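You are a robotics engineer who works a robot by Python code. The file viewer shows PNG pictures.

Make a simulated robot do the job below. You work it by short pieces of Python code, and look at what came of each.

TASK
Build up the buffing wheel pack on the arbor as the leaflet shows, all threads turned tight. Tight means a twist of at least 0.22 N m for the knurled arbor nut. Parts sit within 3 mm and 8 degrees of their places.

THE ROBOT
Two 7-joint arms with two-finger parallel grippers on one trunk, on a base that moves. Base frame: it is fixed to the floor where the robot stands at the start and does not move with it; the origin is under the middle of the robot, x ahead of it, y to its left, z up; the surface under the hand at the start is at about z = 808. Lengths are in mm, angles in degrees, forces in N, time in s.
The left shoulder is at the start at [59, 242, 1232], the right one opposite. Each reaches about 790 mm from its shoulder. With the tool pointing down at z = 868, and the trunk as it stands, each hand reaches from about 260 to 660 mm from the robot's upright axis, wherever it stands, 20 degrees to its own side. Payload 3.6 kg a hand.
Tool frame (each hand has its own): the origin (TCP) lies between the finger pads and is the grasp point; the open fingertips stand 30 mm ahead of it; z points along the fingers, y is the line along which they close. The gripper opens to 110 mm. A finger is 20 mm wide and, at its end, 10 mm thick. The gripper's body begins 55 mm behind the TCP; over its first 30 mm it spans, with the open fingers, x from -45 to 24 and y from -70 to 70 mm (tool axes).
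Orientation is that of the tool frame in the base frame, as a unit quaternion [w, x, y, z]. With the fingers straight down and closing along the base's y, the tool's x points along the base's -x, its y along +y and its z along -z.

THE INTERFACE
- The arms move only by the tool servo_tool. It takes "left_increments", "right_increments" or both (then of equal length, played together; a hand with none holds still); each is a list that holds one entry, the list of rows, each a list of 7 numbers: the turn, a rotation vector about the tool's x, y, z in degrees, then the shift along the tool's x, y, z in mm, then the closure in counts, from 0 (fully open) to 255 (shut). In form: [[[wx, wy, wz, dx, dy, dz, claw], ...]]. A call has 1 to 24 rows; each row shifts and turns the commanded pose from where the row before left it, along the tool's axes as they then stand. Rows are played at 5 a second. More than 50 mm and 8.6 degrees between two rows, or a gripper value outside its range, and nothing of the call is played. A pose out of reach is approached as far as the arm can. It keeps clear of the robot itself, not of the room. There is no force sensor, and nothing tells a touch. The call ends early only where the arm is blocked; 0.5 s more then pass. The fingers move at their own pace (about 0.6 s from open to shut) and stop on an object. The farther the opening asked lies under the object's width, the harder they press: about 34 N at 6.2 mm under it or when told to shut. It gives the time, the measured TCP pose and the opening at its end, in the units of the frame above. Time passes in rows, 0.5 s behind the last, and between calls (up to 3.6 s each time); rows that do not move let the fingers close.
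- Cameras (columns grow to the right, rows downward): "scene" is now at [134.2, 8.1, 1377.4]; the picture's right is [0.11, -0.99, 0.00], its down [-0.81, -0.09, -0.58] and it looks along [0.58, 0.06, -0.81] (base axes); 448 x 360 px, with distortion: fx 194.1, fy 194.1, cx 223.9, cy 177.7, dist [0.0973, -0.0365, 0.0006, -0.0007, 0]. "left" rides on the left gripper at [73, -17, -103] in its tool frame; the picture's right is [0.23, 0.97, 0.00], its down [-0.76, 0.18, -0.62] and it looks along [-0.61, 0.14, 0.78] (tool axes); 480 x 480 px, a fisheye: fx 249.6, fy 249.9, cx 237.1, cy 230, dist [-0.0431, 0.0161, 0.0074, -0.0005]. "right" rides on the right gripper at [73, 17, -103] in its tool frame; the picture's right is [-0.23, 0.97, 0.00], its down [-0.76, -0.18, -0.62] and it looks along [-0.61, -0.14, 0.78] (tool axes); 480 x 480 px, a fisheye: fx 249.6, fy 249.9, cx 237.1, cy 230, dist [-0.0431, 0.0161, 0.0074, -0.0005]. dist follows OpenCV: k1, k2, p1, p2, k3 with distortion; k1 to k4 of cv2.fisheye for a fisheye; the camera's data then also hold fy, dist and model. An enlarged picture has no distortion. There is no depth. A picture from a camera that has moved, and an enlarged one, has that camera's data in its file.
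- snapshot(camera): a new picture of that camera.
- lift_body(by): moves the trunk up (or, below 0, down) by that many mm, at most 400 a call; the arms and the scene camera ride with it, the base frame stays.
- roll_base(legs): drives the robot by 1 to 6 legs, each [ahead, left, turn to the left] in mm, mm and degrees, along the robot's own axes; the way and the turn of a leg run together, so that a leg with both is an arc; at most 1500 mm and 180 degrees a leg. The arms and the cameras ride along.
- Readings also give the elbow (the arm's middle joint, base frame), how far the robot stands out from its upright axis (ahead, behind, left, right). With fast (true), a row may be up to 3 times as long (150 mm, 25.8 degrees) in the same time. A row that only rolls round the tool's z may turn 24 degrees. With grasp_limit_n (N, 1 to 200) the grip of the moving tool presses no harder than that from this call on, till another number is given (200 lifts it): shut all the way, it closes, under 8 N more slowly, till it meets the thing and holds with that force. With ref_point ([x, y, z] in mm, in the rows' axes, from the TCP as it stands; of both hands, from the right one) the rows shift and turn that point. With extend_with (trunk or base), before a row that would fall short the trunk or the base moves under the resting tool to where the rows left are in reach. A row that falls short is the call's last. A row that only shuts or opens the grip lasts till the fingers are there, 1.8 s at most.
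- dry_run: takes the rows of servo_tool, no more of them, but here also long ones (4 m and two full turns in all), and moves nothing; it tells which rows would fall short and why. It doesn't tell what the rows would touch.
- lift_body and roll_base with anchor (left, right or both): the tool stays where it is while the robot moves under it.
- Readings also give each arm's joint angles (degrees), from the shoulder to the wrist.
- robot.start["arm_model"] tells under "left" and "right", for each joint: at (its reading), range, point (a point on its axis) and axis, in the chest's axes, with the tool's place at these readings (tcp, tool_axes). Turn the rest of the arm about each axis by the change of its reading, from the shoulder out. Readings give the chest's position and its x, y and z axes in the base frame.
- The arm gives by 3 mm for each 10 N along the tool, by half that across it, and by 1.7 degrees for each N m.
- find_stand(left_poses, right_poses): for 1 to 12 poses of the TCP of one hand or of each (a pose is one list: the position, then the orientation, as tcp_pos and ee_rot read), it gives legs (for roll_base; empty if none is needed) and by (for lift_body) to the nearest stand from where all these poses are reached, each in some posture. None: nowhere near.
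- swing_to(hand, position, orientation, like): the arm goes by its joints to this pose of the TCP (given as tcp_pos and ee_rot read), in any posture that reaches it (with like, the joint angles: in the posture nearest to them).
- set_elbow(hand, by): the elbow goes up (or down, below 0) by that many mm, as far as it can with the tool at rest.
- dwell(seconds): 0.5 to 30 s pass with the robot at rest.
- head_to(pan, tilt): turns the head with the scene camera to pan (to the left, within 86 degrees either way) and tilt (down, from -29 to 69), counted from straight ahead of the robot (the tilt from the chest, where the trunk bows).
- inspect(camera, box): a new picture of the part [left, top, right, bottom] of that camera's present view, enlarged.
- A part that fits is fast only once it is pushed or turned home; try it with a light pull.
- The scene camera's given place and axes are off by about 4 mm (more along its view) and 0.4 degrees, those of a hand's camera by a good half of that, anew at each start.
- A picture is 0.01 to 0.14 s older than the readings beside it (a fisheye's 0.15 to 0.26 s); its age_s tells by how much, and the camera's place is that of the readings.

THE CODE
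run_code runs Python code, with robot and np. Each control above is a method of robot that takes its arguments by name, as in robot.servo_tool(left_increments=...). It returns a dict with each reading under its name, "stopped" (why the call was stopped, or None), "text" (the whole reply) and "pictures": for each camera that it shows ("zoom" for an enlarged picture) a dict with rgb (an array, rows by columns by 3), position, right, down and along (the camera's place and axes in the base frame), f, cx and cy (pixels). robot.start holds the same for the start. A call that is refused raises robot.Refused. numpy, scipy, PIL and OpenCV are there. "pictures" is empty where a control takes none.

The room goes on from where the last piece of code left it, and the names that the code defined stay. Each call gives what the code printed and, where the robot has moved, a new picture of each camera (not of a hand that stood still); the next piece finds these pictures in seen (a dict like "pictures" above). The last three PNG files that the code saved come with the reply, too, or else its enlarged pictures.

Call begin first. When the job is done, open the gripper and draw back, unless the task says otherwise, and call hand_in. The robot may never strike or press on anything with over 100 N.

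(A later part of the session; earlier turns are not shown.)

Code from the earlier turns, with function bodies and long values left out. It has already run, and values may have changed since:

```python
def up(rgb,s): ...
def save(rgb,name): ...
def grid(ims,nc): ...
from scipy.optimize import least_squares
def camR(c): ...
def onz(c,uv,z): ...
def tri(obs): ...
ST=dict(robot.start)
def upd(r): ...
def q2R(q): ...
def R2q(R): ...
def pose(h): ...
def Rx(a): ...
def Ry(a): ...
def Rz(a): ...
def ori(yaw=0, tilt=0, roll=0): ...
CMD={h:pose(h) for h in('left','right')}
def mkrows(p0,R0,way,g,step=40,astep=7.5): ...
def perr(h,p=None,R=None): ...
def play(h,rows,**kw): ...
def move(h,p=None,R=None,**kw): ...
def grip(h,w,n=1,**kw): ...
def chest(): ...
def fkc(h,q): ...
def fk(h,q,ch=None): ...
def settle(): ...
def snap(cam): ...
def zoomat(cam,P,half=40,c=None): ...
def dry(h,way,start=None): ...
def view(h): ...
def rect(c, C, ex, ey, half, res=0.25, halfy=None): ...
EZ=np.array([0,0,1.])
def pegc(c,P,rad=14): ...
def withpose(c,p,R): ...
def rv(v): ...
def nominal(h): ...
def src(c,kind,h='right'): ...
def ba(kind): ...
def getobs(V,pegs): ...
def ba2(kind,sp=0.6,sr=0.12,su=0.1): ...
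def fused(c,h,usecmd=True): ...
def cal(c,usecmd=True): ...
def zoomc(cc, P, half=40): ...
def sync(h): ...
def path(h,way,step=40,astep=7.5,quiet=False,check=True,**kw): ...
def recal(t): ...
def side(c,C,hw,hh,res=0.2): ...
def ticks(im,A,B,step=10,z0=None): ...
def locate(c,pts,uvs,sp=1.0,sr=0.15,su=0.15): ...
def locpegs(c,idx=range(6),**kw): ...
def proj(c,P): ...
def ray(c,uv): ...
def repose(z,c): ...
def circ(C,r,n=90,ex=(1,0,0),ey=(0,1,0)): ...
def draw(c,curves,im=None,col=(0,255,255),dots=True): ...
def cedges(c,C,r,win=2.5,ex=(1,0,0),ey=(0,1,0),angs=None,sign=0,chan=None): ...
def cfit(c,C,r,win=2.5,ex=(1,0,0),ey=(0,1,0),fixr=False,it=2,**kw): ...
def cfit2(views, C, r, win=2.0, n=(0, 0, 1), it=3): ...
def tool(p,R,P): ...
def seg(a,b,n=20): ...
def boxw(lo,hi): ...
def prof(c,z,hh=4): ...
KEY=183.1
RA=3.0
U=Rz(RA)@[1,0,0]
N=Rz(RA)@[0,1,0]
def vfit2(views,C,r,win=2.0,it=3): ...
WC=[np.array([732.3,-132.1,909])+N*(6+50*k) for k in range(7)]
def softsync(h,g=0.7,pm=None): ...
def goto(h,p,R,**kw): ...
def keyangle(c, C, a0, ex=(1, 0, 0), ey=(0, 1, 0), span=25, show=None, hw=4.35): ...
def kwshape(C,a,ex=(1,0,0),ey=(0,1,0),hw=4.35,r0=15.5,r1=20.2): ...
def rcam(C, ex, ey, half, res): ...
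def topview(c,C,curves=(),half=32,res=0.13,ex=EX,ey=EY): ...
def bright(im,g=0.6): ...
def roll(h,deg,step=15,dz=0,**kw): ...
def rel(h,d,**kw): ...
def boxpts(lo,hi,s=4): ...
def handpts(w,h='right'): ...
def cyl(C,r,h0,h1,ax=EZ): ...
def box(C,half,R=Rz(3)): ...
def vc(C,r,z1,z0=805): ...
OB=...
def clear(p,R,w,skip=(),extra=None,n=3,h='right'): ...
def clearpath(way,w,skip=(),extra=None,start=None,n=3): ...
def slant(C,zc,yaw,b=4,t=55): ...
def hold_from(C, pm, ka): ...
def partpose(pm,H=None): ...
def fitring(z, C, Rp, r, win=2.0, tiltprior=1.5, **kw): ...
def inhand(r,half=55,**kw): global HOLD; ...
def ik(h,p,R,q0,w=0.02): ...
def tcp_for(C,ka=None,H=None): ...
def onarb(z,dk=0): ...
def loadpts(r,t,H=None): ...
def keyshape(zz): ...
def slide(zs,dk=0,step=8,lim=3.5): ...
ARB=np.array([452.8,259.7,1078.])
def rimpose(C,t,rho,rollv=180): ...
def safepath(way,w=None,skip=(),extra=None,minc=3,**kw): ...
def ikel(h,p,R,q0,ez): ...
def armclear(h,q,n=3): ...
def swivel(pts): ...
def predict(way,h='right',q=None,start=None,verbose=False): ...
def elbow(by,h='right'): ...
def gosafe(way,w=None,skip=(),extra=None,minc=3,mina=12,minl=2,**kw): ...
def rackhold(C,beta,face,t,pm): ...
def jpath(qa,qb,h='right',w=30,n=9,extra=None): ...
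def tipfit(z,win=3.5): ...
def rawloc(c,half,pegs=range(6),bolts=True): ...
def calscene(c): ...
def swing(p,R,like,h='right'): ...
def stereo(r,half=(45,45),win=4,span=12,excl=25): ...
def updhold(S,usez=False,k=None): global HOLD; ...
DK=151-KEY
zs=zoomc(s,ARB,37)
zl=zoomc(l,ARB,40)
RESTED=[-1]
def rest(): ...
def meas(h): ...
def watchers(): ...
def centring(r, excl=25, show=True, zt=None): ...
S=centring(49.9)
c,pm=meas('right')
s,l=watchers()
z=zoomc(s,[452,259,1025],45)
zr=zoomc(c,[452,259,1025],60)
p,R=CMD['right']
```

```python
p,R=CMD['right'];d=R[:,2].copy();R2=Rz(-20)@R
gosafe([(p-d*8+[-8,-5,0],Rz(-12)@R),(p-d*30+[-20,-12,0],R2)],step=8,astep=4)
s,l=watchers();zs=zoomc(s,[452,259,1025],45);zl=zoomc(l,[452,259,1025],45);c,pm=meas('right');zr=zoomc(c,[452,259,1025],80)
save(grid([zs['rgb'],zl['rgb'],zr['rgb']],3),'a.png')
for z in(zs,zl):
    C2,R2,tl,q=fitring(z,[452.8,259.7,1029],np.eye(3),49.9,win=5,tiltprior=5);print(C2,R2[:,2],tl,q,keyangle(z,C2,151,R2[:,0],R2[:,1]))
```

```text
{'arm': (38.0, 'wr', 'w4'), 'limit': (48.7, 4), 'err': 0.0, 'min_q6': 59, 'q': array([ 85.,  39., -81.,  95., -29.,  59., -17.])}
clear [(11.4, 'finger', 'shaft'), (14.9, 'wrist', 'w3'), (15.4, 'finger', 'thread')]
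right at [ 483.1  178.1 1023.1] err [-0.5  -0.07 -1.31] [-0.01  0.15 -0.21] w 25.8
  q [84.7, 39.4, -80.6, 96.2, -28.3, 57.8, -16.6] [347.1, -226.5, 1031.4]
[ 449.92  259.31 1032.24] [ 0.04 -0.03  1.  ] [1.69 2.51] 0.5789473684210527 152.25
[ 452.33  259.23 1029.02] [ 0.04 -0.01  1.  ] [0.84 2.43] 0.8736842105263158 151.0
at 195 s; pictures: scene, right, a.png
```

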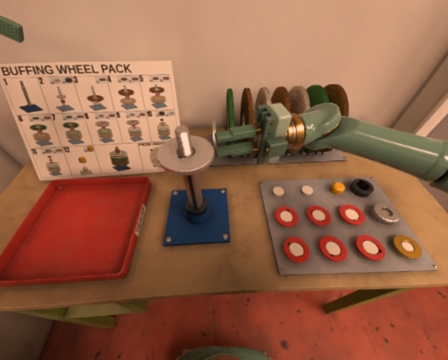

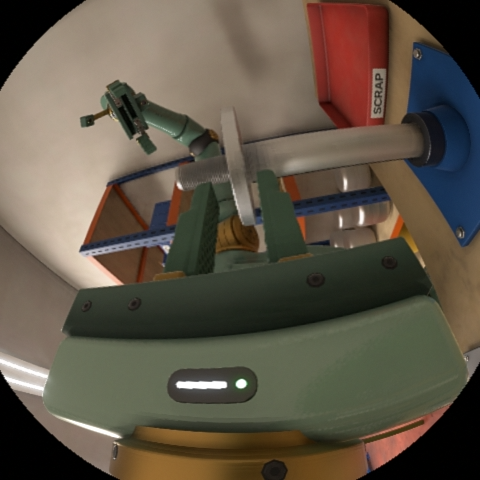

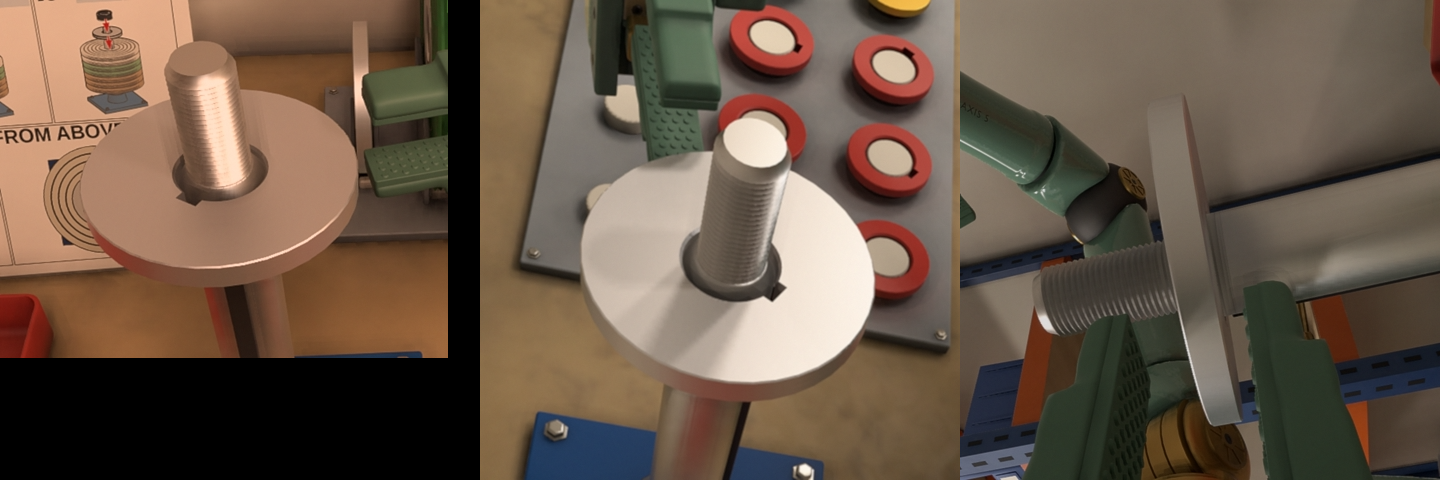

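```python
OB['tmp']=vc(ARB,50,1031.5,1017)
p,R=CMD['right'];p1,R1=slant(ARB,1014,76,4)
gosafe([(p+[0,-45,10],R),(p1+[-5,-90,35],ori(88,58,180))])
grip('right',110)
gosafe([(p1+[0,0,32],R1)]);goto('right',p1+[0,0,22],R1)
c,pm=meas('right');z=zoomc(c,[452.8,259.7,1029],90)
C2,R2,tl,q=fitring(z,[452.8,259.7,1029],Ry(2.4),49.9,win=3,tiltprior=1);print(C2,tl,q,'in tool y',((C2-pm[0])@pm[1])[1])
save(draw(z,[circ(C2,49.9,90,R2[:,0],R2[:,1])]),'a.png')
```

```text
{'arm': (78.2, 'wr', 'w2'), 'limit': (23.3, 4), 'err': 0.0, 'min_q6': 54, 'q': array([101.,  48., -75., 121., -81.,  54., -35.])}
clear [(17.8, 'finger', 'tmp'), (40.7, 'cam', 'w4'), (49.0, 'cam', 'w5')]
right at [ 443.4  155.6 1075. ] err [-0.81  0.3   0.6 ] [ 0.06 -0.11 -0.47] w 25.8
  q [108.0, 49.3, -83.5, 121.1, -74.9, 48.5, -35.6] [321.9, -267.2, 1133.6]
right width 110.1
{'arm': (85.0, 'wr', 'thread'), 'limit': (23.0, 4), 'err': 0.0, 'min_q6': 47, 'q': array([ 107.,   32.,  -81.,  120., -110.,   52.,    5.])}
clear [(15.4, 'finger', 'tmp'), (41.6, 'finger', 'thread'), (41.9, 'finger', 'shaft')]
right at [ 449.2  244.1 1071.8] err [-0.01 -1.2   0.4 ] [0.11 0.4  0.02] w 110.1
  q [119.7, 32.3, -94.2, 120.0, -101.1, 38.8, 9.8] [368.5, -194.0, 1187.1]
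goto [ 449.21  245.3  1061.4 ] bias [-1.45 -0.81  0.01] [0.3  0.24 0.03]
[ 451.31  259.74 1029.89] [ 1.27 -0.4 ] 0.8105263157894737 in tool y -1.2467708854761654
at 202 s; pictures: scene, right, a.png
```

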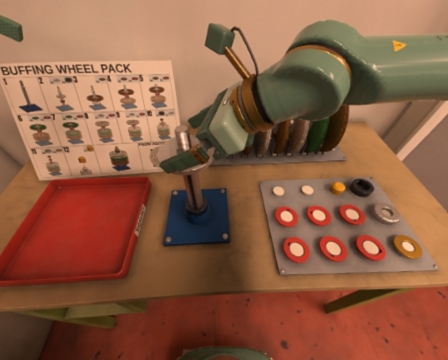

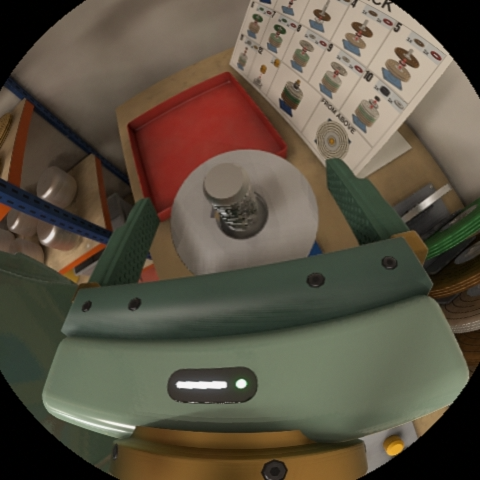

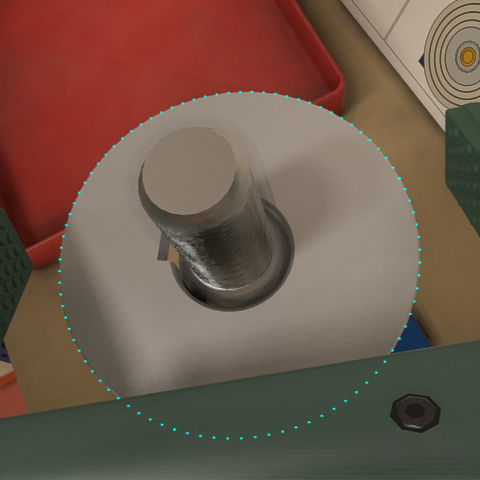

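```python
softsync('right',pm=pm)
p1,R1=slant([451.8,259.7],1014,76,4)
move('right',p1,R1,step=8);grip('right',0);del OB['tmp']
c,pm=meas('right');HOLD=hold_from([451.6,259.7,1029.8],pm,151)
rel('right',[0,0,3],check=False,step=2)
H,im,z=inhand(49.9,half=95,angs=np.arange(-190,90,3),tiltprior=2.5);print(H[0],(pose('right')[1]@H[1])[:,2])
save(grid([im,z['rgb']],2),'a.png')
```

```text
right at [ 449.2  245.5 1038.6] err [ 0.99  0.2  -0.8 ] [-0.32 -0.13  0.08] w 110.1
right width 99.5
right at [ 449.1  246.1 1043.1] err [0.89 0.8  0.7 ] [-0.23 -0.32 -0.1 ] w 99.5
inhand shift [0.86 1.   0.05] tilt [ 0.56 -1.81] q 0.88 key 1.0
[ 0.81  0.14 17.74] [ 0.03 -0.01  1.  ]
at 206 s; pictures: scene, right, a.png
```

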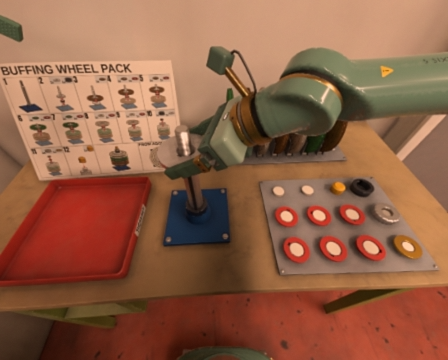

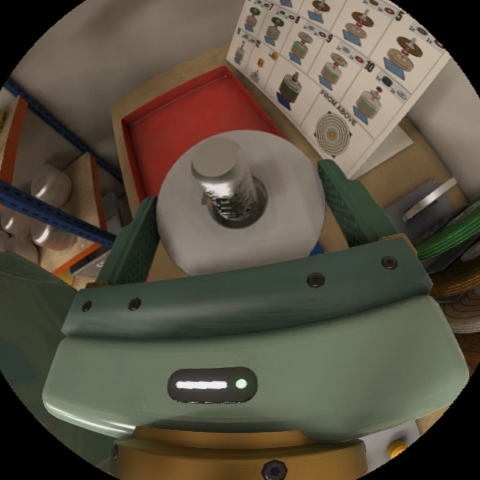

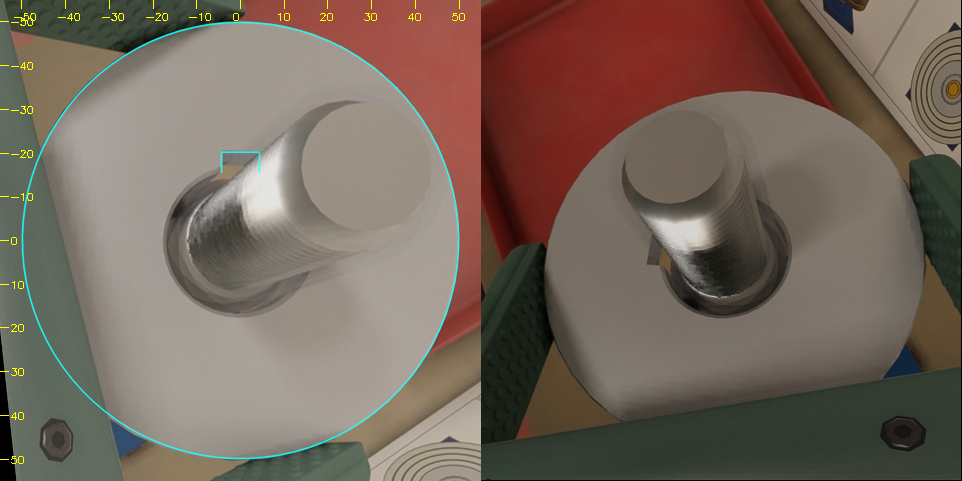

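```python
HOLD=H
c,pm=meas('right');softsync('right',pm=pm)
gosafe([onarb(1034,-31),onarb(1034,-20),onarb(1034,-10),onarb(1034,0)],step=5,astep=4)
def pose2(r,C,Rp,Zs,angs=None,win=3):
    t=np.r_[C,0,0]
    for it in range(4):
        Rc=rv([t[3],t[4],0])@Rp;E=[(z,ray(z,proj(z,cedges(z,t[:3],r,win,Rc[:,0],Rc[:,1],angs=angs)[0]))) for z in Zs]
        def f(t):
            n=(rv([t[3],t[4],0])@Rp)[:,2]
            return np.concatenate([np.linalg.norm(z['position']+D*(((t[:3]-z['position'])@n)/(D@n))[:,None]-t[:3],axis=1)-r for z,D in E])
        s=least_squares(f,t,loss='soft_l1',f_scale=0.25);s=least_squares(f,s.x,loss='cauchy',f_scale=0.15);t=s.x;win=max(0.8,win*0.6)
    return t[:3],rv([t[3],t[4],0])@Rp,np.mean(np.abs(s.fun)<0.25)
def tipzoom(cam,C,half):
    z=zoomc(cam,C,half);T,_,q=cfit(z,ARB,9.47,2.0,fixr=True,it=3)
    if q>0.4 and np.linalg.norm(T-ARB)<2.5: z=withpose(z,z['position']+ARB-T,camR(z))
    else: print('tip not found',T,q)
    return z
s,l=watchers();c,pm=meas('right');C,Rp=partpose(pm);Zs=[tipzoom(s,C+[0,0,10],48),tipzoom(l,C+[0,0,10],48)]
C2,R2,q=pose2(50,C,Rp,Zs);print(C,Rp[:,2],C2,R2[:,2].round(3),q,[keyangle(z,C2,0,R2[:,0],R2[:,1],span=8) for z in Zs],np.degrees(np.arctan2(R2[1,0],R2[0,0]))%360)
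zr=zoomc(c,C,45)
save(grid([draw(z,[circ(C2,50,90,R2[:,0],R2[:,1])]) for z in Zs]+[zr['rgb']],3),'a.png')
```

```text
{'arm': (72.3, 'wr', 'thread'), 'limit': (22.4, 4), 'err': 0.0, 'min_q6': 35, 'q': array([115.,  28., -98., 101., -53.,  51., -69.])}
clear [(29.4, 'finger', 'key'), (33.3, 'finger', 'shaft'), (36.6, 'finger', 'thread')]
right at [ 455.9  245.2 1043.1] err [-0.8  -0.03 -0.43] [-0.03  0.26  0.17] w 99.5
  q [105.0, 27.7, -85.4, 100.9, -68.0, 58.9, -62.1] [387.5, -168.1, 1124.8]
[ 452.01  259.64 1033.44] [ 0. -0.  1.] [ 453.13  259.2  1032.75] [ 0.01 -0.01  1.  ] 0.7277777777777777 [np.float64(-2.75), np.float64(-0.75)] 183.210447223128
at 209 s; pictures: scene, right, a.png
```

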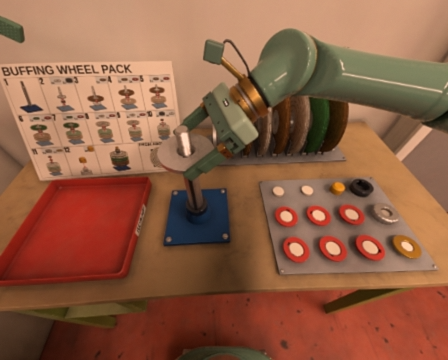

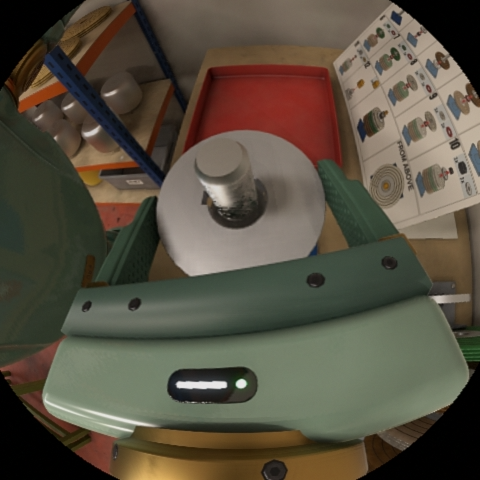

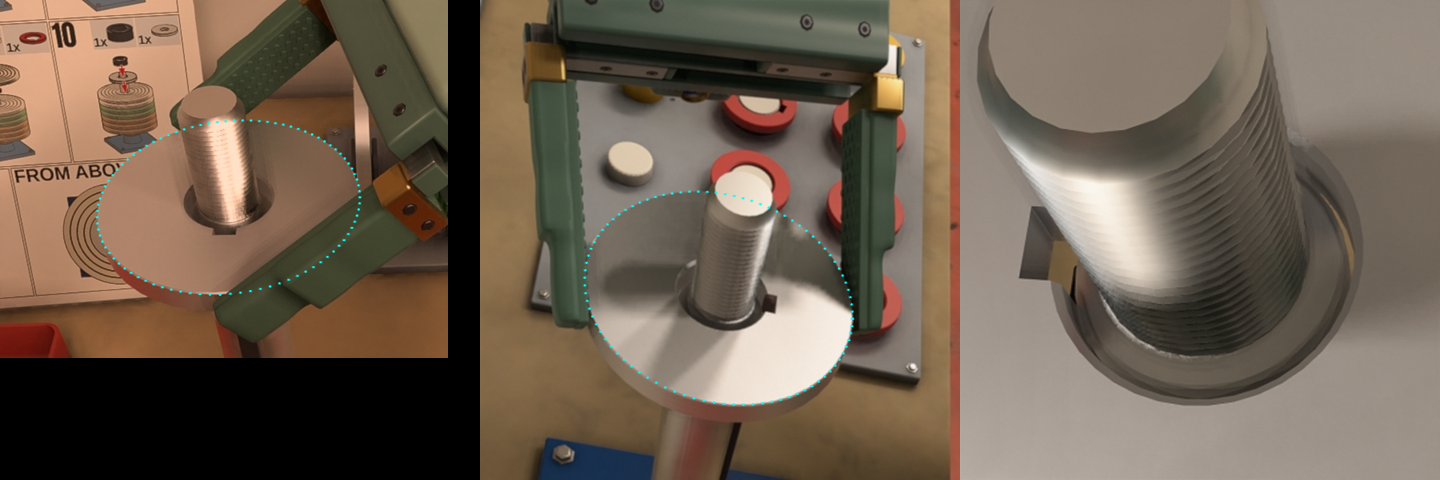

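```python
softsync('right',pm=pm)
ok=slide([1031,1027,1023,1018],dk=1,step=3,lim=3)
if ok:
    print(clearpath([onarb(871,1)],110),predict([onarb(871,1)]))
```

```text
1031 [-1.35 -0.    0.17] [ 0.13 -0.31 -0.39] 99.5
1027 [-0.35 -0.3   0.27] [ 0.15 -0.09  0.08] 99.5
1023 [-0.05  0.8   0.47] [ 0.19 -0.05  0.02] 99.5
1018 [-1.15  0.6   0.07] [ 0.16 -0.08 -0.28] 99.5
[(24.7, 'cam', 'shaft'), (25.2, 'finger', 'boss'), (28.6, 'finger', 'a_col1')] {'arm': (60.4, 'wr', 'shaft'), 'limit': (43.2, 4), 'err': 0.0, 'min_q6': 49, 'q': array([ 88.,  26., -93.,  96., -72.,  49., -74.])}
at 212 s; pictures: scene, right
```

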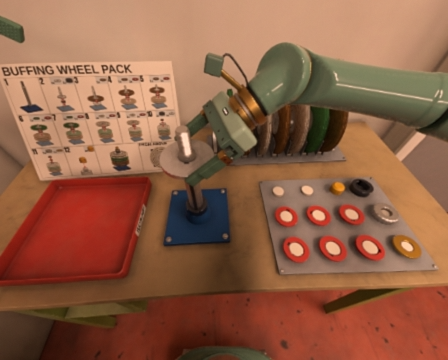

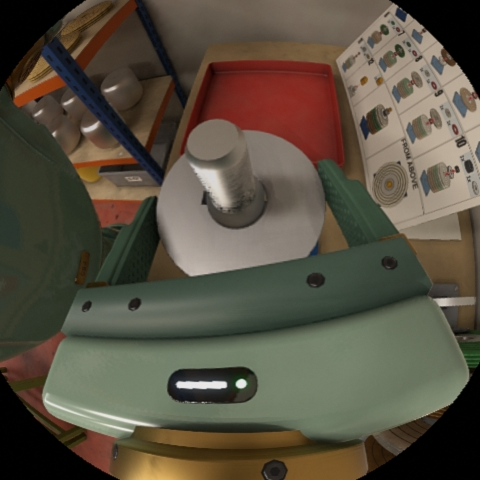

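```python
if slide([995,965,935,905,880],dk=1):
    slide([874,871.5,869.5],dk=1,step=2,lim=2.5)
    c,pm=meas('right');print('top',partpose(pm)[0]);softsync('right',pm=pm)
    grip('right',110);OB['a_fl']=vc(ARB,50,871,861)
    p,R=CMD['right'];d=R[:,2]*[1,1,0];d/=np.linalg.norm(d)
    gosafe([(p-d*5+[0,0,25],R),(p-d*60+[0,0,90],R)],step=15,minc=1)
    s,l=watchers();z=zoomc(s,[452,259,860],45)
    save(up(draw(z,[circ([ARB[0],ARB[1],871],50,60)]),1.5),'a.png')
```

```text
995 [-1.25  0.5   1.27] [ 0.15 -0.02 -0.07] 99.5
965 [-0.65  0.1   0.47] [ 0.15 -0.02 -0.07] 99.5
935 [-1.05  1.1   1.67] [ 0.15 -0.02 -0.07] 99.5
905 [-0.45 -0.    0.97] [ 0.26 -0.03 -0.17] 99.5
880 [-1.05  0.3  -0.13] [ 0.15 -0.02 -0.07] 99.5
874 [-0.55  0.3  -0.03] [ 0.15 -0.02 -0.07] 99.5
871.5 [ 0.25  0.8  -0.03] [ 0.15 -0.02 -0.07] 99.5
869.5 [-1.65  1.6  -0.03] [ 0.15 -0.02 -0.07] 99.5
top [452.12 261.57 870.03]
right width 110.1
{'arm': (61.7, 'wr', 'shaft'), 'limit': (43.5, 4), 'err': 0.0, 'min_q6': 50, 'q': array([ 96.,  35., -87., 100., -68.,  61., -76.])}
clear [(4.7, 'finger', 'a_fl'), (25.2, 'cam', 'shaft'), (28.7, 'finger', 'a_col1')]
right at [474.2 188.3 970.1] err [ 0.78 -0.73  0.72] [ 0.03  0.06 -0.18] w 110.1
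  q [97.3, 35.7, -88.5, 100.4, -66.9, 60.3, -76.9] [367.6, -210.7, 1085.9]
at 223 s; pictures: scene, right, a.png
```

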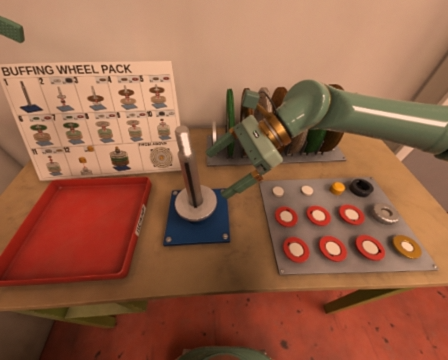

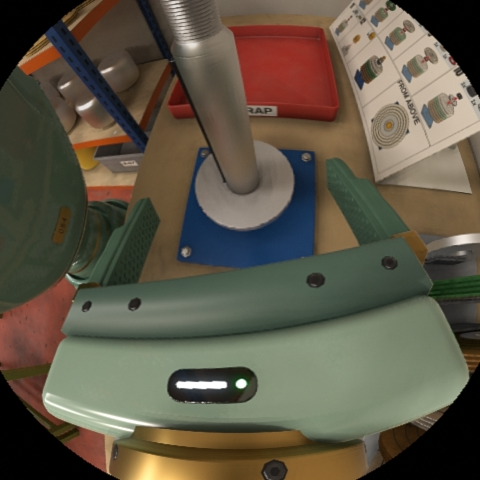

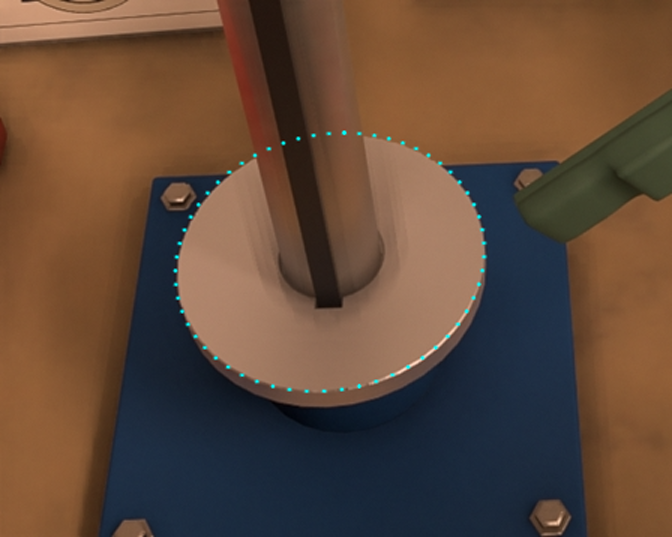

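```python
def wheelplan(k,beta,t,rho=55):
    eps=(beta-90-t+180)%360-180
    face=-1 if eps<0 else 1; psi=KEY-180+abs(eps)
    p,R=rimpose(WC[k],t,rho,0 if face==-1 else 180)
    H=rackhold(WC[k],beta,face,14,(p,R))
    return p,R,H,face,psi
def wheelpts(H): 
    P=np.concatenate([circ([0,0,z],rr,int(rr*1.2)) for z in(0,-14) for rr in(40,60,80,99)]);return H[0]+P@H[1].T
p,R,H,face,psi=wheelplan(0,9,22);print(p,face,psi,clear(p,R,32,skip=('w0',)))
for ez in(1050,1100,1150,1200): print(ikel('right',p,R,[120,55,-90,95,-130,90,-150],ez))
for zz in(1110,1030,891):
    pp,RR=tcp_for([ARB[0],ARB[1],zz],H=H);print(pp,clear(pp,RR,22,skip=('w0',)),ikel('right',pp,RR,[90,40,-80,107,-23,40,0],1050))
```

```text
[ 700.19 -127.77  987.81] -1 106.1 [(11.0, 'finger', 'w1'), (40.0, 'body', 'w1'), (49.4, 'body', 'w2')]
(array([ 120.18,   39.11, -112.47,   68.91, -106.01,   74.31, -172.  ]), np.float64(10.604550974265882))
(array([ 122.53,   38.1 , -117.07,   68.52, -101.7 ,   71.92, -172.  ]), np.float64(9.658572811861927))
(array([ 125.11,   36.81, -122.35,   68.23,  -96.67,   69.07, -172.  ]), np.float64(8.933329298663208))
(array([ 127.79,   35.22, -128.05,   68.12,  -91.09,   65.87, -172.  ]), np.float64(8.596681238846815))
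[ 476.37  178.03 1103.  ] [(42.1, 'finger', 'thread'), (64.4, 'finger', 'shaft'), (82.9, 'finger', 'key')] (array([ 87.16,  38.91, -70.03,  99.21, -36.08,  58.41,  -0.31]), np.float64(5.301821359658696e-13))
[ 476.37  178.03 1023.  ] [(38.0, 'finger', 'shaft'), (42.0, 'finger', 'thread'), (45.7, 'cam', 'w5')] (array([ 88.87,  39.86, -86.68,  96.83, -22.82,  57.4 , -20.93]), np.float64(1.679999028239702e-13))
[476.37 178.03 884.  ] [(5.0, 'finger', 'a_fl'), (11.7, 'body', 'plate'), (14.1, 'wrist', 'peg')] (array([  93.38,   29.8 , -119.51,   82.79,    2.59,   67.71,  -60.89]), np.float64(1.8908541596863686e-13))
at 223 s; pictures: none, as the robot has not moved
```

```python
for k in(0,3,6):
  for t in(20,35,50):
    p,R=rimpose(WC[k],t,55,180);o=[]
    for dz in(0,70):
      for ez in(1080,1150,1220):
        q,e=ikel('right',p+[0,0,dz],R,[120,45,-90,85,-130,90,20],ez);o.append('%d/%d/%d%s'%(q[3],q[4],q[6],'' if e<1 else '!'))
    print(k,t,o)
for psi in(70,90,105):
  o=[]
  for zz in(1100,1020,900):
    for ez in(980,1050,1120):
        R=ori(psi,90,270);q,e=ikel('right',np.array([ARB[0],ARB[1],zz])-85*R[:,2],R,[90,40,-80,107,-23,40,0],ez);o.append('%d/%d/%d/%d%s'%(q[3],q[4],q[5],q[6],'' if e<1 else '!'))
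  print(psi,o)
```

```text
0 20 ['60/-154/-19', '60/-115/-5', '60/-74/-3', '54/-163/-29', '54/-136/-17', '54/-92/-9']
0 35 ['84/-140/7', '84/-120/19', '84/-98/27', '81/-152/-6', '81/-126/8', '81/-103/16']
0 50 ['99/-147/31', '99/-140/48', '99/-137/71', '99/-147/18', '99/-134/32', '99/-124/47']
3 20 ['64/-158/-3', '64/-122/11', '64/-86/16', '58/-163/-12', '58/-142/-2', '58/-101/8']
3 35 ['87/-152/22', '87/-132/36', '87/-112/47', '84/-163/6', '84/-138/23', '84/-116/34']
3 50 ['102/-163/44', '102/-153/61', '102/-146/80', '102/-163/30', '102/-150/46', '102/-138/61']
6 20 ['48/-163/3', '48/-124/17', '48/-65/19', '41/-163/-2', '40/-155/0', '40/-90/12']
6 35 ['75/-162/28', '75/-137/43', '75/-110/55', '72/-163/19', '72/-147/29', '72/-118/42']
6 50 ['91/-163/57', '91/-156/66', '91/-140/84', '90/-163/45', '90/-158/50', '90/-140/66']
70 ['138/60/-33/-56', '138/34/-21/-30', '138/-9/-19/18', '135/29/-15/-45', '135/-29/-17/20', '135/-50/-30/54', '122/-84/-18/58', '122/-72/-40/66', '122/-58/-65/79']
90 ['118/-70/42/37', '118/-39/28/19', '118/4/25/-17', '116/-49/33/12', '116/-9/26/-18', '116/28/32/-54', '104/-12/34/-36', '104/25/40/-69', '104/48/58/-93']
105 ['100/-62/67/14', '100/-35/56/0', '100/-8/53/-19', '98/-49/61/-3', '98/-21/55/-21', '98/4/57/-42', '86/-29/62/-34', '86/0/63/-56', '86/26/77/-80']
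at 223 s; pictures: none, as the robot has not moved
```

```python
gosafe([([520,90,1060],ori(70,45,180)),([640,WC[5][1]-75,1080],ori(3,40,180))])
HZ={};ims=[]
for k in(5,4,3,2,1):
    move('right',[640,WC[k][1]-80,1080],ori(3,40,180),quiet=True);c,pm=meas('right');z=zoomc(c,WC[k]-N*7,36);HZ[k]=z
    ims.append(bright(ticks(*rect(z,WC[k]-N*7,U,-EZ,45,0.19)),0.7))
save(grid(ims,3),'a.png');save(grid([HZ[k]['rgb'] for k in(5,4,3,2,1)],3),'b.png')
```

```text
{'arm': (120.0, 'wr', 'w4'), 'limit': (20.1, 5), 'err': 0.0, 'min_q6': 58, 'q': array([ 113.,   33.,  -84.,   96., -144.,   97.,   31.])}
clear [(56.6, 'finger', 'shaft'), (58.4, 'finger', 'w5'), (58.9, 'finger', 'w2')]
right at [ 640.5   47.1 1082.2] err [ 0.5  -1.45  2.2 ] [-0.19 -0.03 -0.14] w 110.1
  q [132.4, 31.6, -109.6, 96.1, -123.2, 76.5, 44.5] [348.1, -192.0, 1239.4]
at 233 s; pictures: scene, right, a.png, b.png
```

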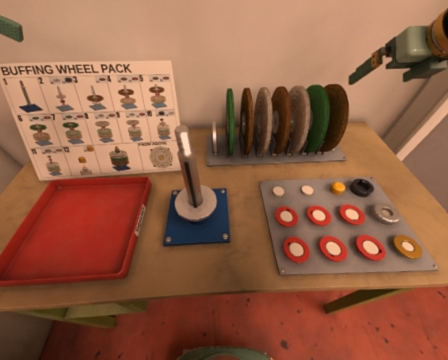

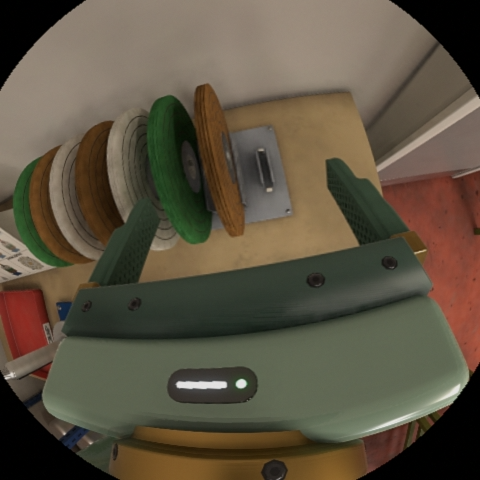

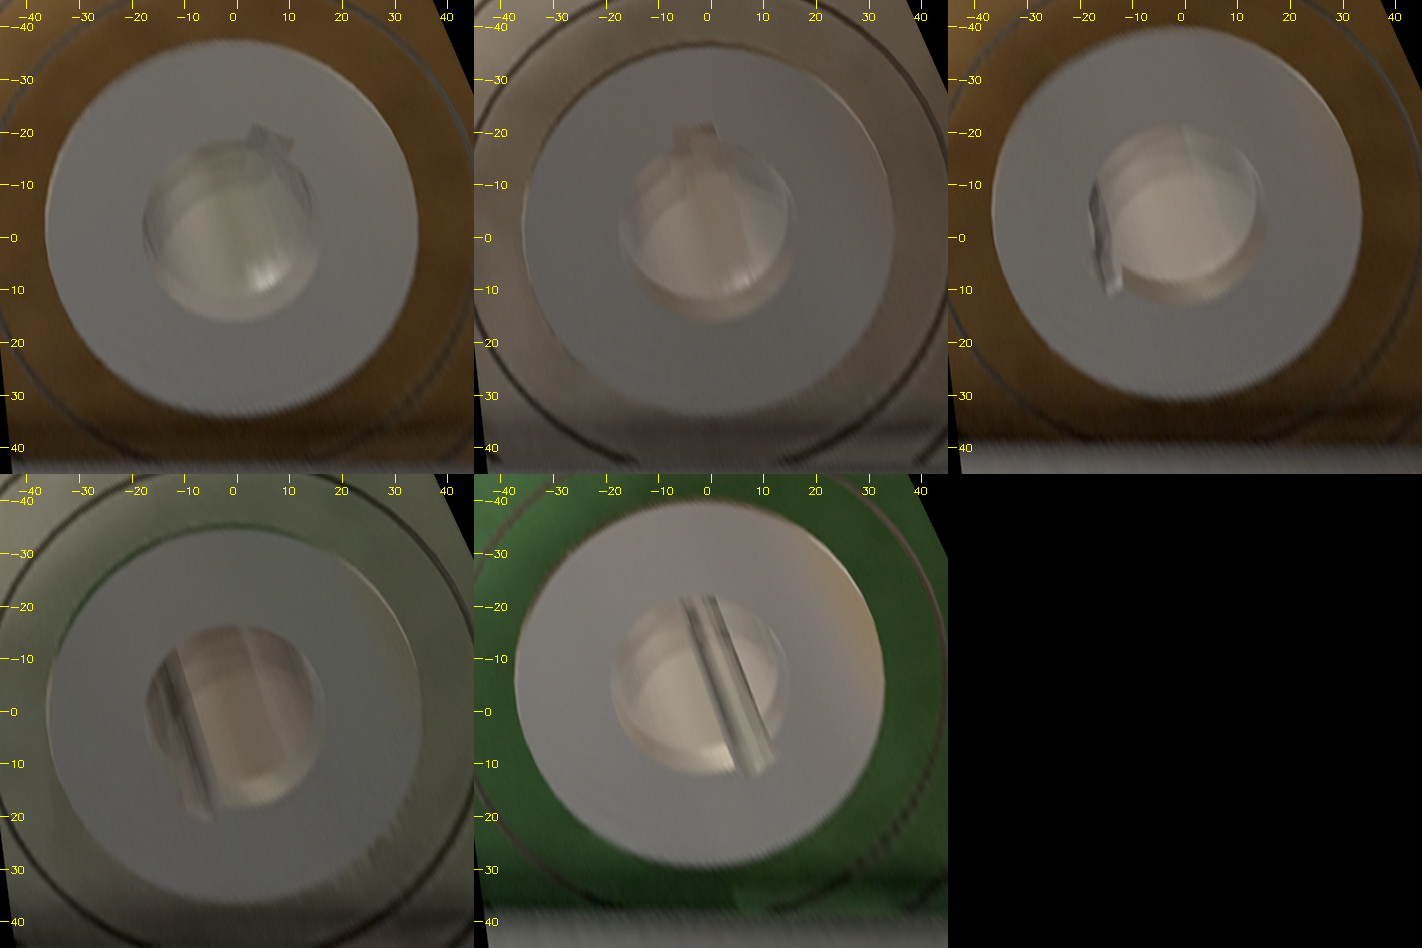

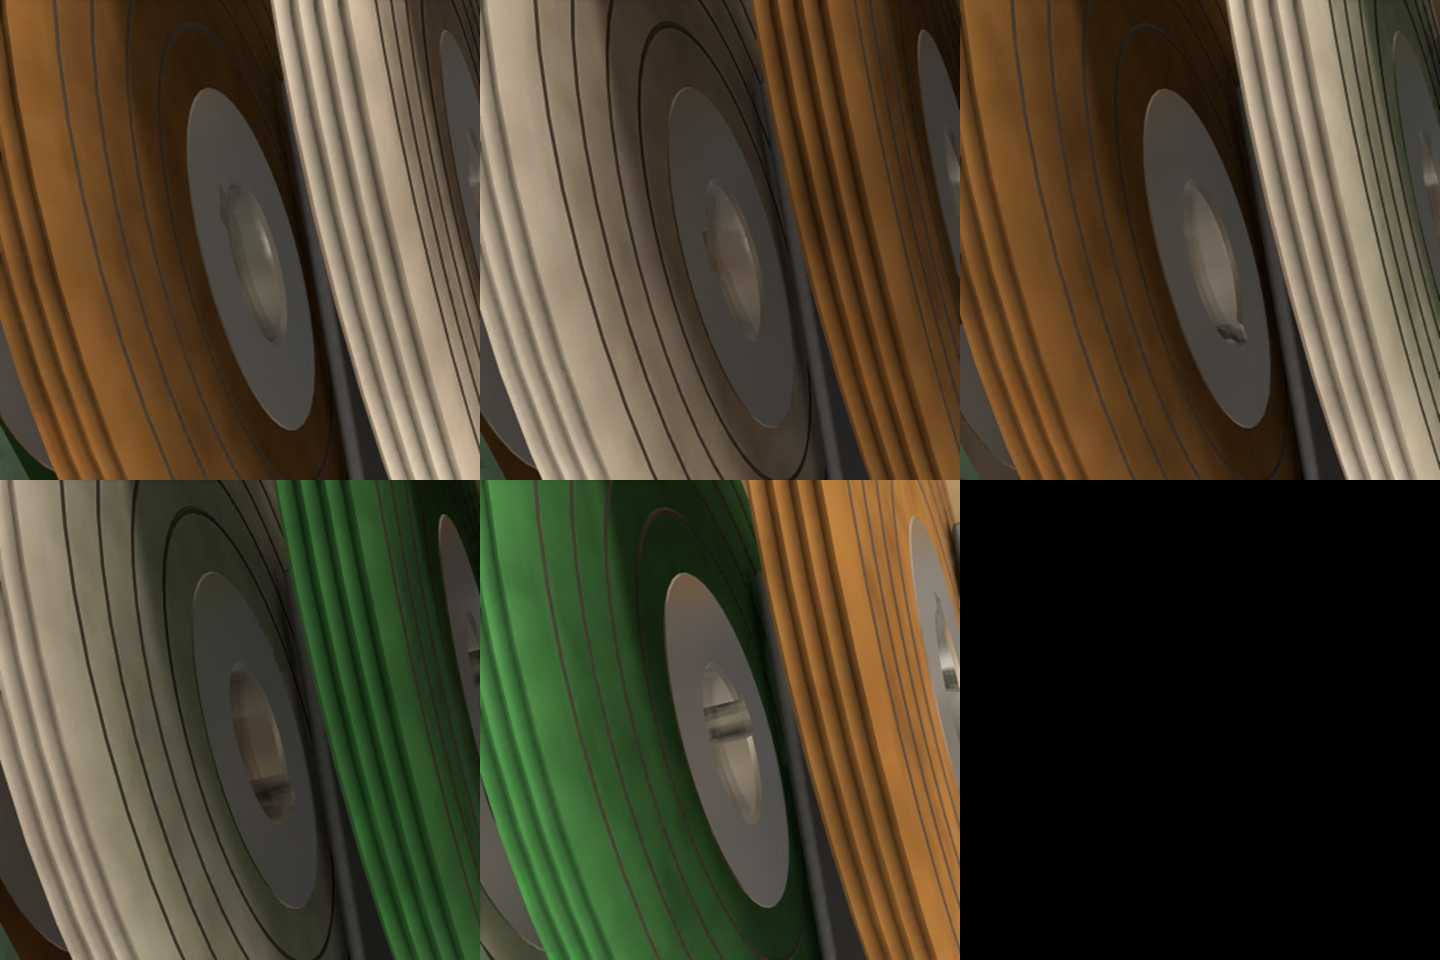

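```python
BETA={0:9,1:305,2:249,3:220,4:97,5:67,6:157}
def setelbow(zt,h='right'):
    d=zt-ST[h+'_elbow'][2]
    if abs(d)>15: elbow(d,h)
def wheel_look(k):
    c,pm=meas('right');p,R=pm;P=WC[k]-R[:,2]*70+R[:,0]*40;z=zoomc(c,P,90)
    cur=[circ(WC[k]+N*s,99,150,U,EZ) for s in(-6,6)]
    return draw(z,cur),z,pm
k=3;p,R,H,face,psi=wheelplan(k,BETA[k],38);print(psi,face)
grip('right',32)
pre=p-R[:,2]*62
gosafe([(pre-R[:,2]*25,R),(pre,R)]);goto('right',pre,R)
im,z,pm=wheel_look(k);save(up(im,1.6),'a.png')
```

```text
95.1 1
right width 32.5
{'arm': (134.0, 'wr', 'w3'), 'limit': (28.2, 5), 'err': 0.0, 'min_q6': 72, 'q': array([ 118.,   39.,  -99.,  101., -136.,   83.,   41.])}
clear [(19.4, 'finger', 'w3'), (23.9, 'finger', 'w2'), (23.9, 'finger', 'w4')]
right at [ 634.2   17.6 1026.2] err [ 0.44 -1.35  1.36] [-0.3  -0.54 -0.32] w 32.5
  q [127.6, 36.7, -112.2, 100.8, -127.5, 72.7, 47.7] [344.8, -215.7, 1217.9]
goto [ 633.76   18.95 1024.84] bias [ 0.88 -1.11  1.87] [-0.26  0.03 -0.16]
at 237 s; pictures: scene, right, a.png
```

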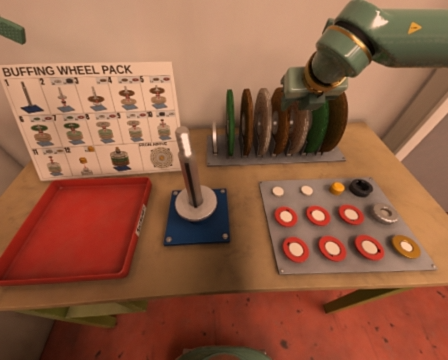

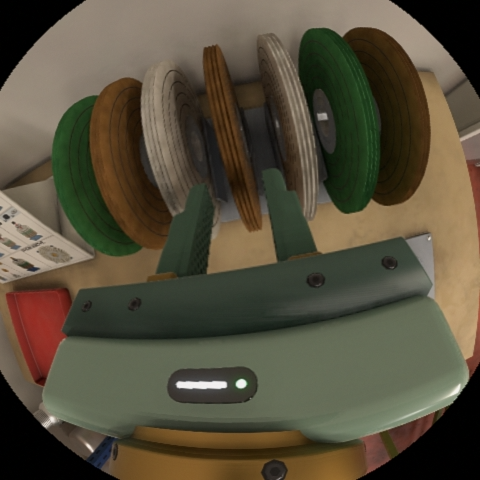

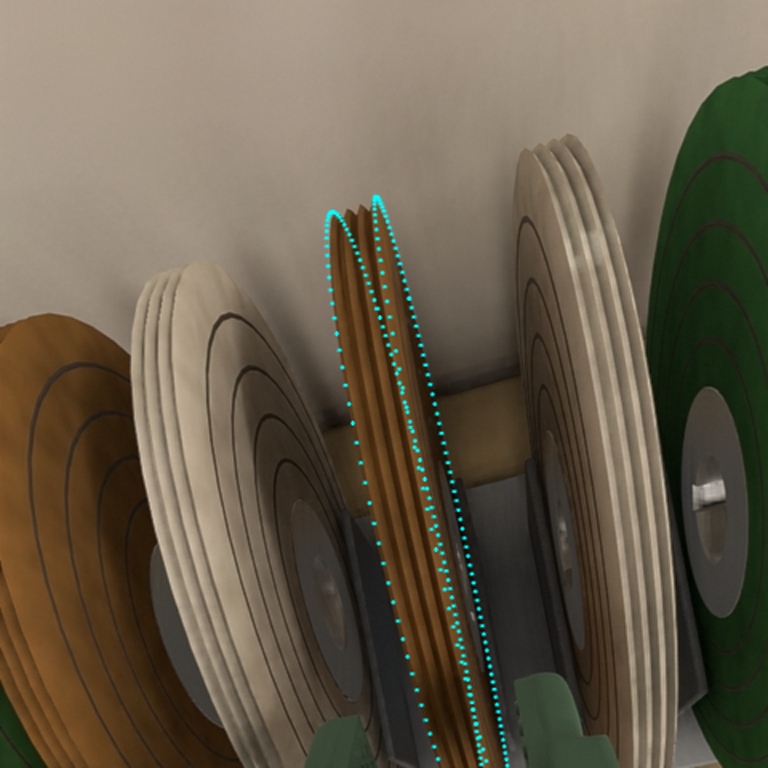

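```python
softsync('right',pm=pm)
gosafe([(p,R)],step=15);grip('right',0);c,pm=meas('right');print(pm[0]-p)
HOLD=rackhold(WC[k],BETA[k],face,14,pm);del OB['w%d'%k]
gosafe([(p+[0,0,20],R)],step=6);gosafe([(p+[0,0,75],R)],step=14)
def bycentre(C,R,H=None):
    H=H or HOLD;return np.array(C,float)-R@H[0],R
def carryway(k,face):
    r0=180 if face==1 else 360;y=WC[k][1];pe,Re=onarb(1112)
    return [bycentre([640,y-5,1135],ori(RA,55,r0)),bycentre([590,0.5*y+40,1175],ori(30,70,r0+(270-r0)*0.28)),bycentre([510,170,1155],ori(68,85,r0+(270-r0)*0.78)),(pe+[0,-20,15],Re),(pe,Re)]
way=carryway(k,face);print(predict(way),clearpath(way,14,extra=wheelpts(HOLD),n=5),dry('right',way))
```

```text
{'arm': (72.0, 'wr', 'w3'), 'limit': (35.0, 3), 'err': 0.0, 'min_q6': 66, 'q': array([ 119.,   33., -112.,   91., -129.,   66.,   47.])}
clear [(9.2, 'finger', 'w3'), (10.7, 'finger', 'w2'), (10.7, 'finger', 'w4')]
right at [672.2  20.9 976. ] err [ 0.32 -0.05  0.02] [ 0.23 -0.31 -0.13] w 32.5
  q [119.3, 33.0, -112.0, 91.5, -129.5, 66.3, 47.8] [365.4, -196.8, 1183.0]
right width 13.4
[ 0.37 -0.07 -0.31]
{'arm': (94.7, 'wr', 'w2'), 'limit': (35.5, 3), 'err': 0.0, 'min_q6': 68, 'q': array([ 121.,   33., -111.,   91., -127.,   68.,   45.])}
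clear [(20.3, 'finger', 'w2'), (20.3, 'finger', 'w4'), (47.9, 'body', 'w2')]
right at [671.8  21.1 994.8] err [-0.08  0.15 -1.18] [ 0.08 -0.06 -0.06] w 13.4
  q [121.2, 33.0, -111.2, 91.2, -127.3, 68.1, 45.4] [364.9, -198.0, 1190.5]
{'arm': (109.3, 'wr', 'w2'), 'limit': (36.3, 3), 'err': 0.0, 'min_q6': 70, 'q': array([ 127.,   32., -110.,   89., -121.,   72.,   39.])}
clear [(21.4, 'finger', 'w2'), (21.4, 'finger', 'w4'), (64.4, 'body', 'w2')]
right at [ 671.4   20.2 1050. ] err [-0.48 -0.75 -0.98] [ 0.08 -0.06 -0.06] w 13.4
  q [126.4, 32.6, -109.1, 89.1, -122.1, 72.8, 38.6] [358.4, -196.3, 1214.9]
{'arm': (160.3, 'wr', 'thread'), 'limit': (0.8, 1), 'err': 0.0, 'min_q6': 7, 'q': array([ 122.,   45., -115.,  113.,   23.,   39.,  -39.])} [(27.5, 'load', 's3'), (30.0, 'load', 'thread'), (30.5, 'load', 'w2'), (36.4, 'load', 'w4'), (40.2, 'finger', 'w2')] every row is in reach
at 242 s; pictures: scene, right
```

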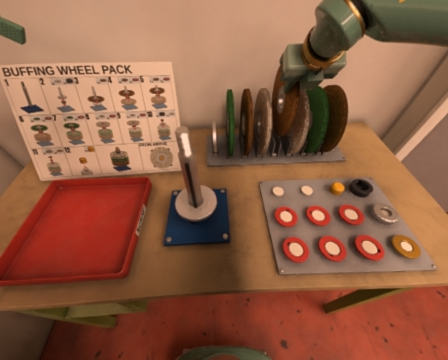

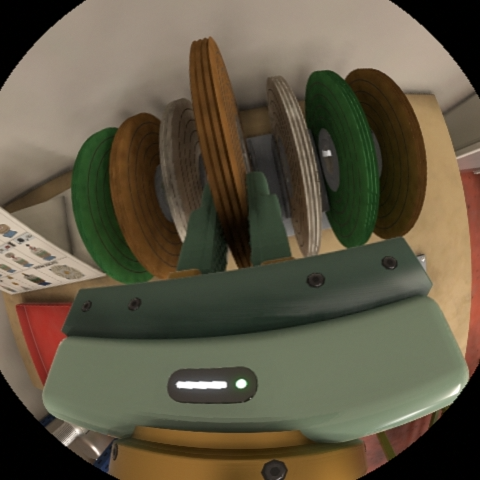

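```python
def carryway(k,face):
    r0=180 if face==1 else 360;y=WC[k][1];pe,Re=onarb(1112)
    return [bycentre([650,y-3,1135],ori(RA,45,r0)),bycentre([610,0.5*y+55,1160],ori(55,52,r0+(270-r0)*0.3)),bycentre([520,190,1150],ori(85,75,r0+(270-r0)*0.8)),(pe+[0,-15,12],Re),(pe,Re)]
way=carryway(k,face)
gosafe(way[:1],extra=wheelpts(HOLD),step=25);setelbow(1150)
print(predict(way[1:]),clearpath(way[1:],14,extra=wheelpts(HOLD),n=5),dry('right',way[1:]))
```

```text
{'arm': (162.4, 'wr', 'w2'), 'limit': (23.4, 1), 'err': 0.0, 'min_q6': 75, 'q': array([ 147.,   39., -107.,  102., -118.,   84.,   37.])}
clear [(27.7, 'load', 's3'), (31.4, 'load', 'w2'), (36.3, 'load', 'w4')]
right at [ 590.7    9.3 1193.8] err [-0.5  -1.29 -1.48] [ 0.12 -0.17  0.02] w 13.4
  q [146.4, 39.9, -106.1, 102.3, -118.5, 85.1, 36.3] [290.6, -228.3, 1280.5]
elbow None [109.1, 35.2, -56.2, 102.3, -163.3, 127.9, 6.8] [362.9, -211.8, 1156.1] [(276.2, 'wr', 'thread')]
{'arm': (148.6, 'upper', 'wash'), 'limit': (10.7, 5), 'err': 0.0, 'min_q6': 42, 'q': array([ 77.,  43., -58., 113., -52.,  42.,  23.])} [(20.0, 'load', 'thread'), (42.7, 'finger', 'thread'), (48.4, 'load', 'w4'), (59.7, 'load', 'w2'), (62.7, 'load', 'shaft')] every row is in reach
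at 246 s; pictures: scene, right
```

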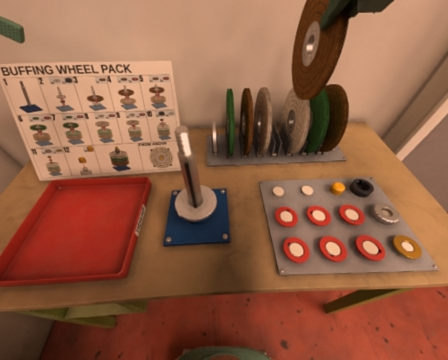

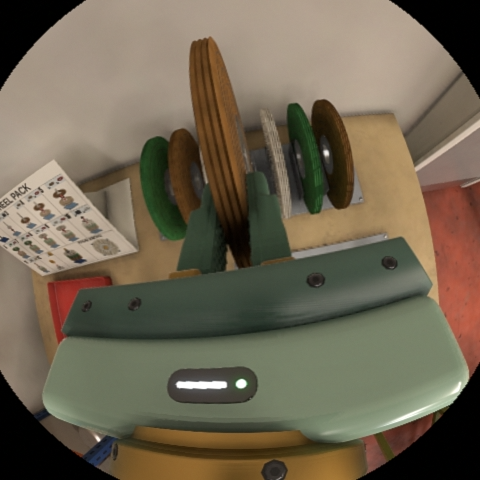

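```python
gosafe(way[1:4],extra=wheelpts(HOLD),step=25,astep=6);goto('right',*onarb(1115))
def wheelmeas(tip=False,span=12,win=4.5):
    s,l=watchers();c,pm=meas('right');C,Rp=partpose(pm)
    Zs=[(tipzoom if tip else zoomc)(cam,C,38) for cam in(s,l)]
    C2,r2,q=cfit2([(z,{}) for z in Zs],C,35,win,it=4);k0=np.degrees(np.arctan2(Rp[1,0],Rp[0,0]))%360
    C3,R3,q3=pose2(r2,C2,Rp,Zs,win=1.2);ks=[];ims=[]
    for z in Zs:
        Cz,rz,qz=cfit(z,C2,r2,1.0);k=keyangle(z,Cz,k0,span=span);ks.append(round(float(k),2))
        ims.append(bright(topview(z,Cz,[kwshape(Cz,k),circ(Cz,rz)],half=39,res=39/240),0.8))
    print('model',C,round(k0,1),'seen',C2,r2,round(q,2),'off axis',C2[:2]-ARB[:2],'tilt deg',np.degrees(R3[:2,2]),'key',ks)
    return dict(C=C2,r=r2,k=ks,pm=pm,ims=ims,z=Zs,Cm=C,Rp=Rp,k0=k0)
S=wheelmeas();save(grid(S['ims'],2),'a.png')
```

```text
{'arm': (156.2, 'upper', 'wash'), 'limit': (10.7, 5), 'err': 0.0, 'min_q6': 44, 'q': array([ 77.,  45., -57., 114., -51.,  44.,  23.])}
clear [(20.0, 'load', 'thread'), (48.4, 'load', 'w4'), (59.7, 'load', 'w2')]
right at [ 459.7  159.3 1115.7] err [-0.71 -1.22 -1.36] [0.12 0.03 0.1 ] w 13.4
  q [51.1, 10.5, -11.9, 113.8, -108.2, 92.5, 31.8] [312.8, -103.6, 889.6]
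goto [ 460.41  175.52 1108.06] bias [-0.75 -0.64 -1.67] [ 0.06 -0.13  0.1 ]
model [ 453.6   259.27 1114.25] 183.2 seen [ 453.09  260.68 1113.31] 35.77 0.64 off axis [0.29 0.98] tilt deg [-0.39  0.07] key [185.95, 185.45]
at 252 s; pictures: scene, right, a.png
```

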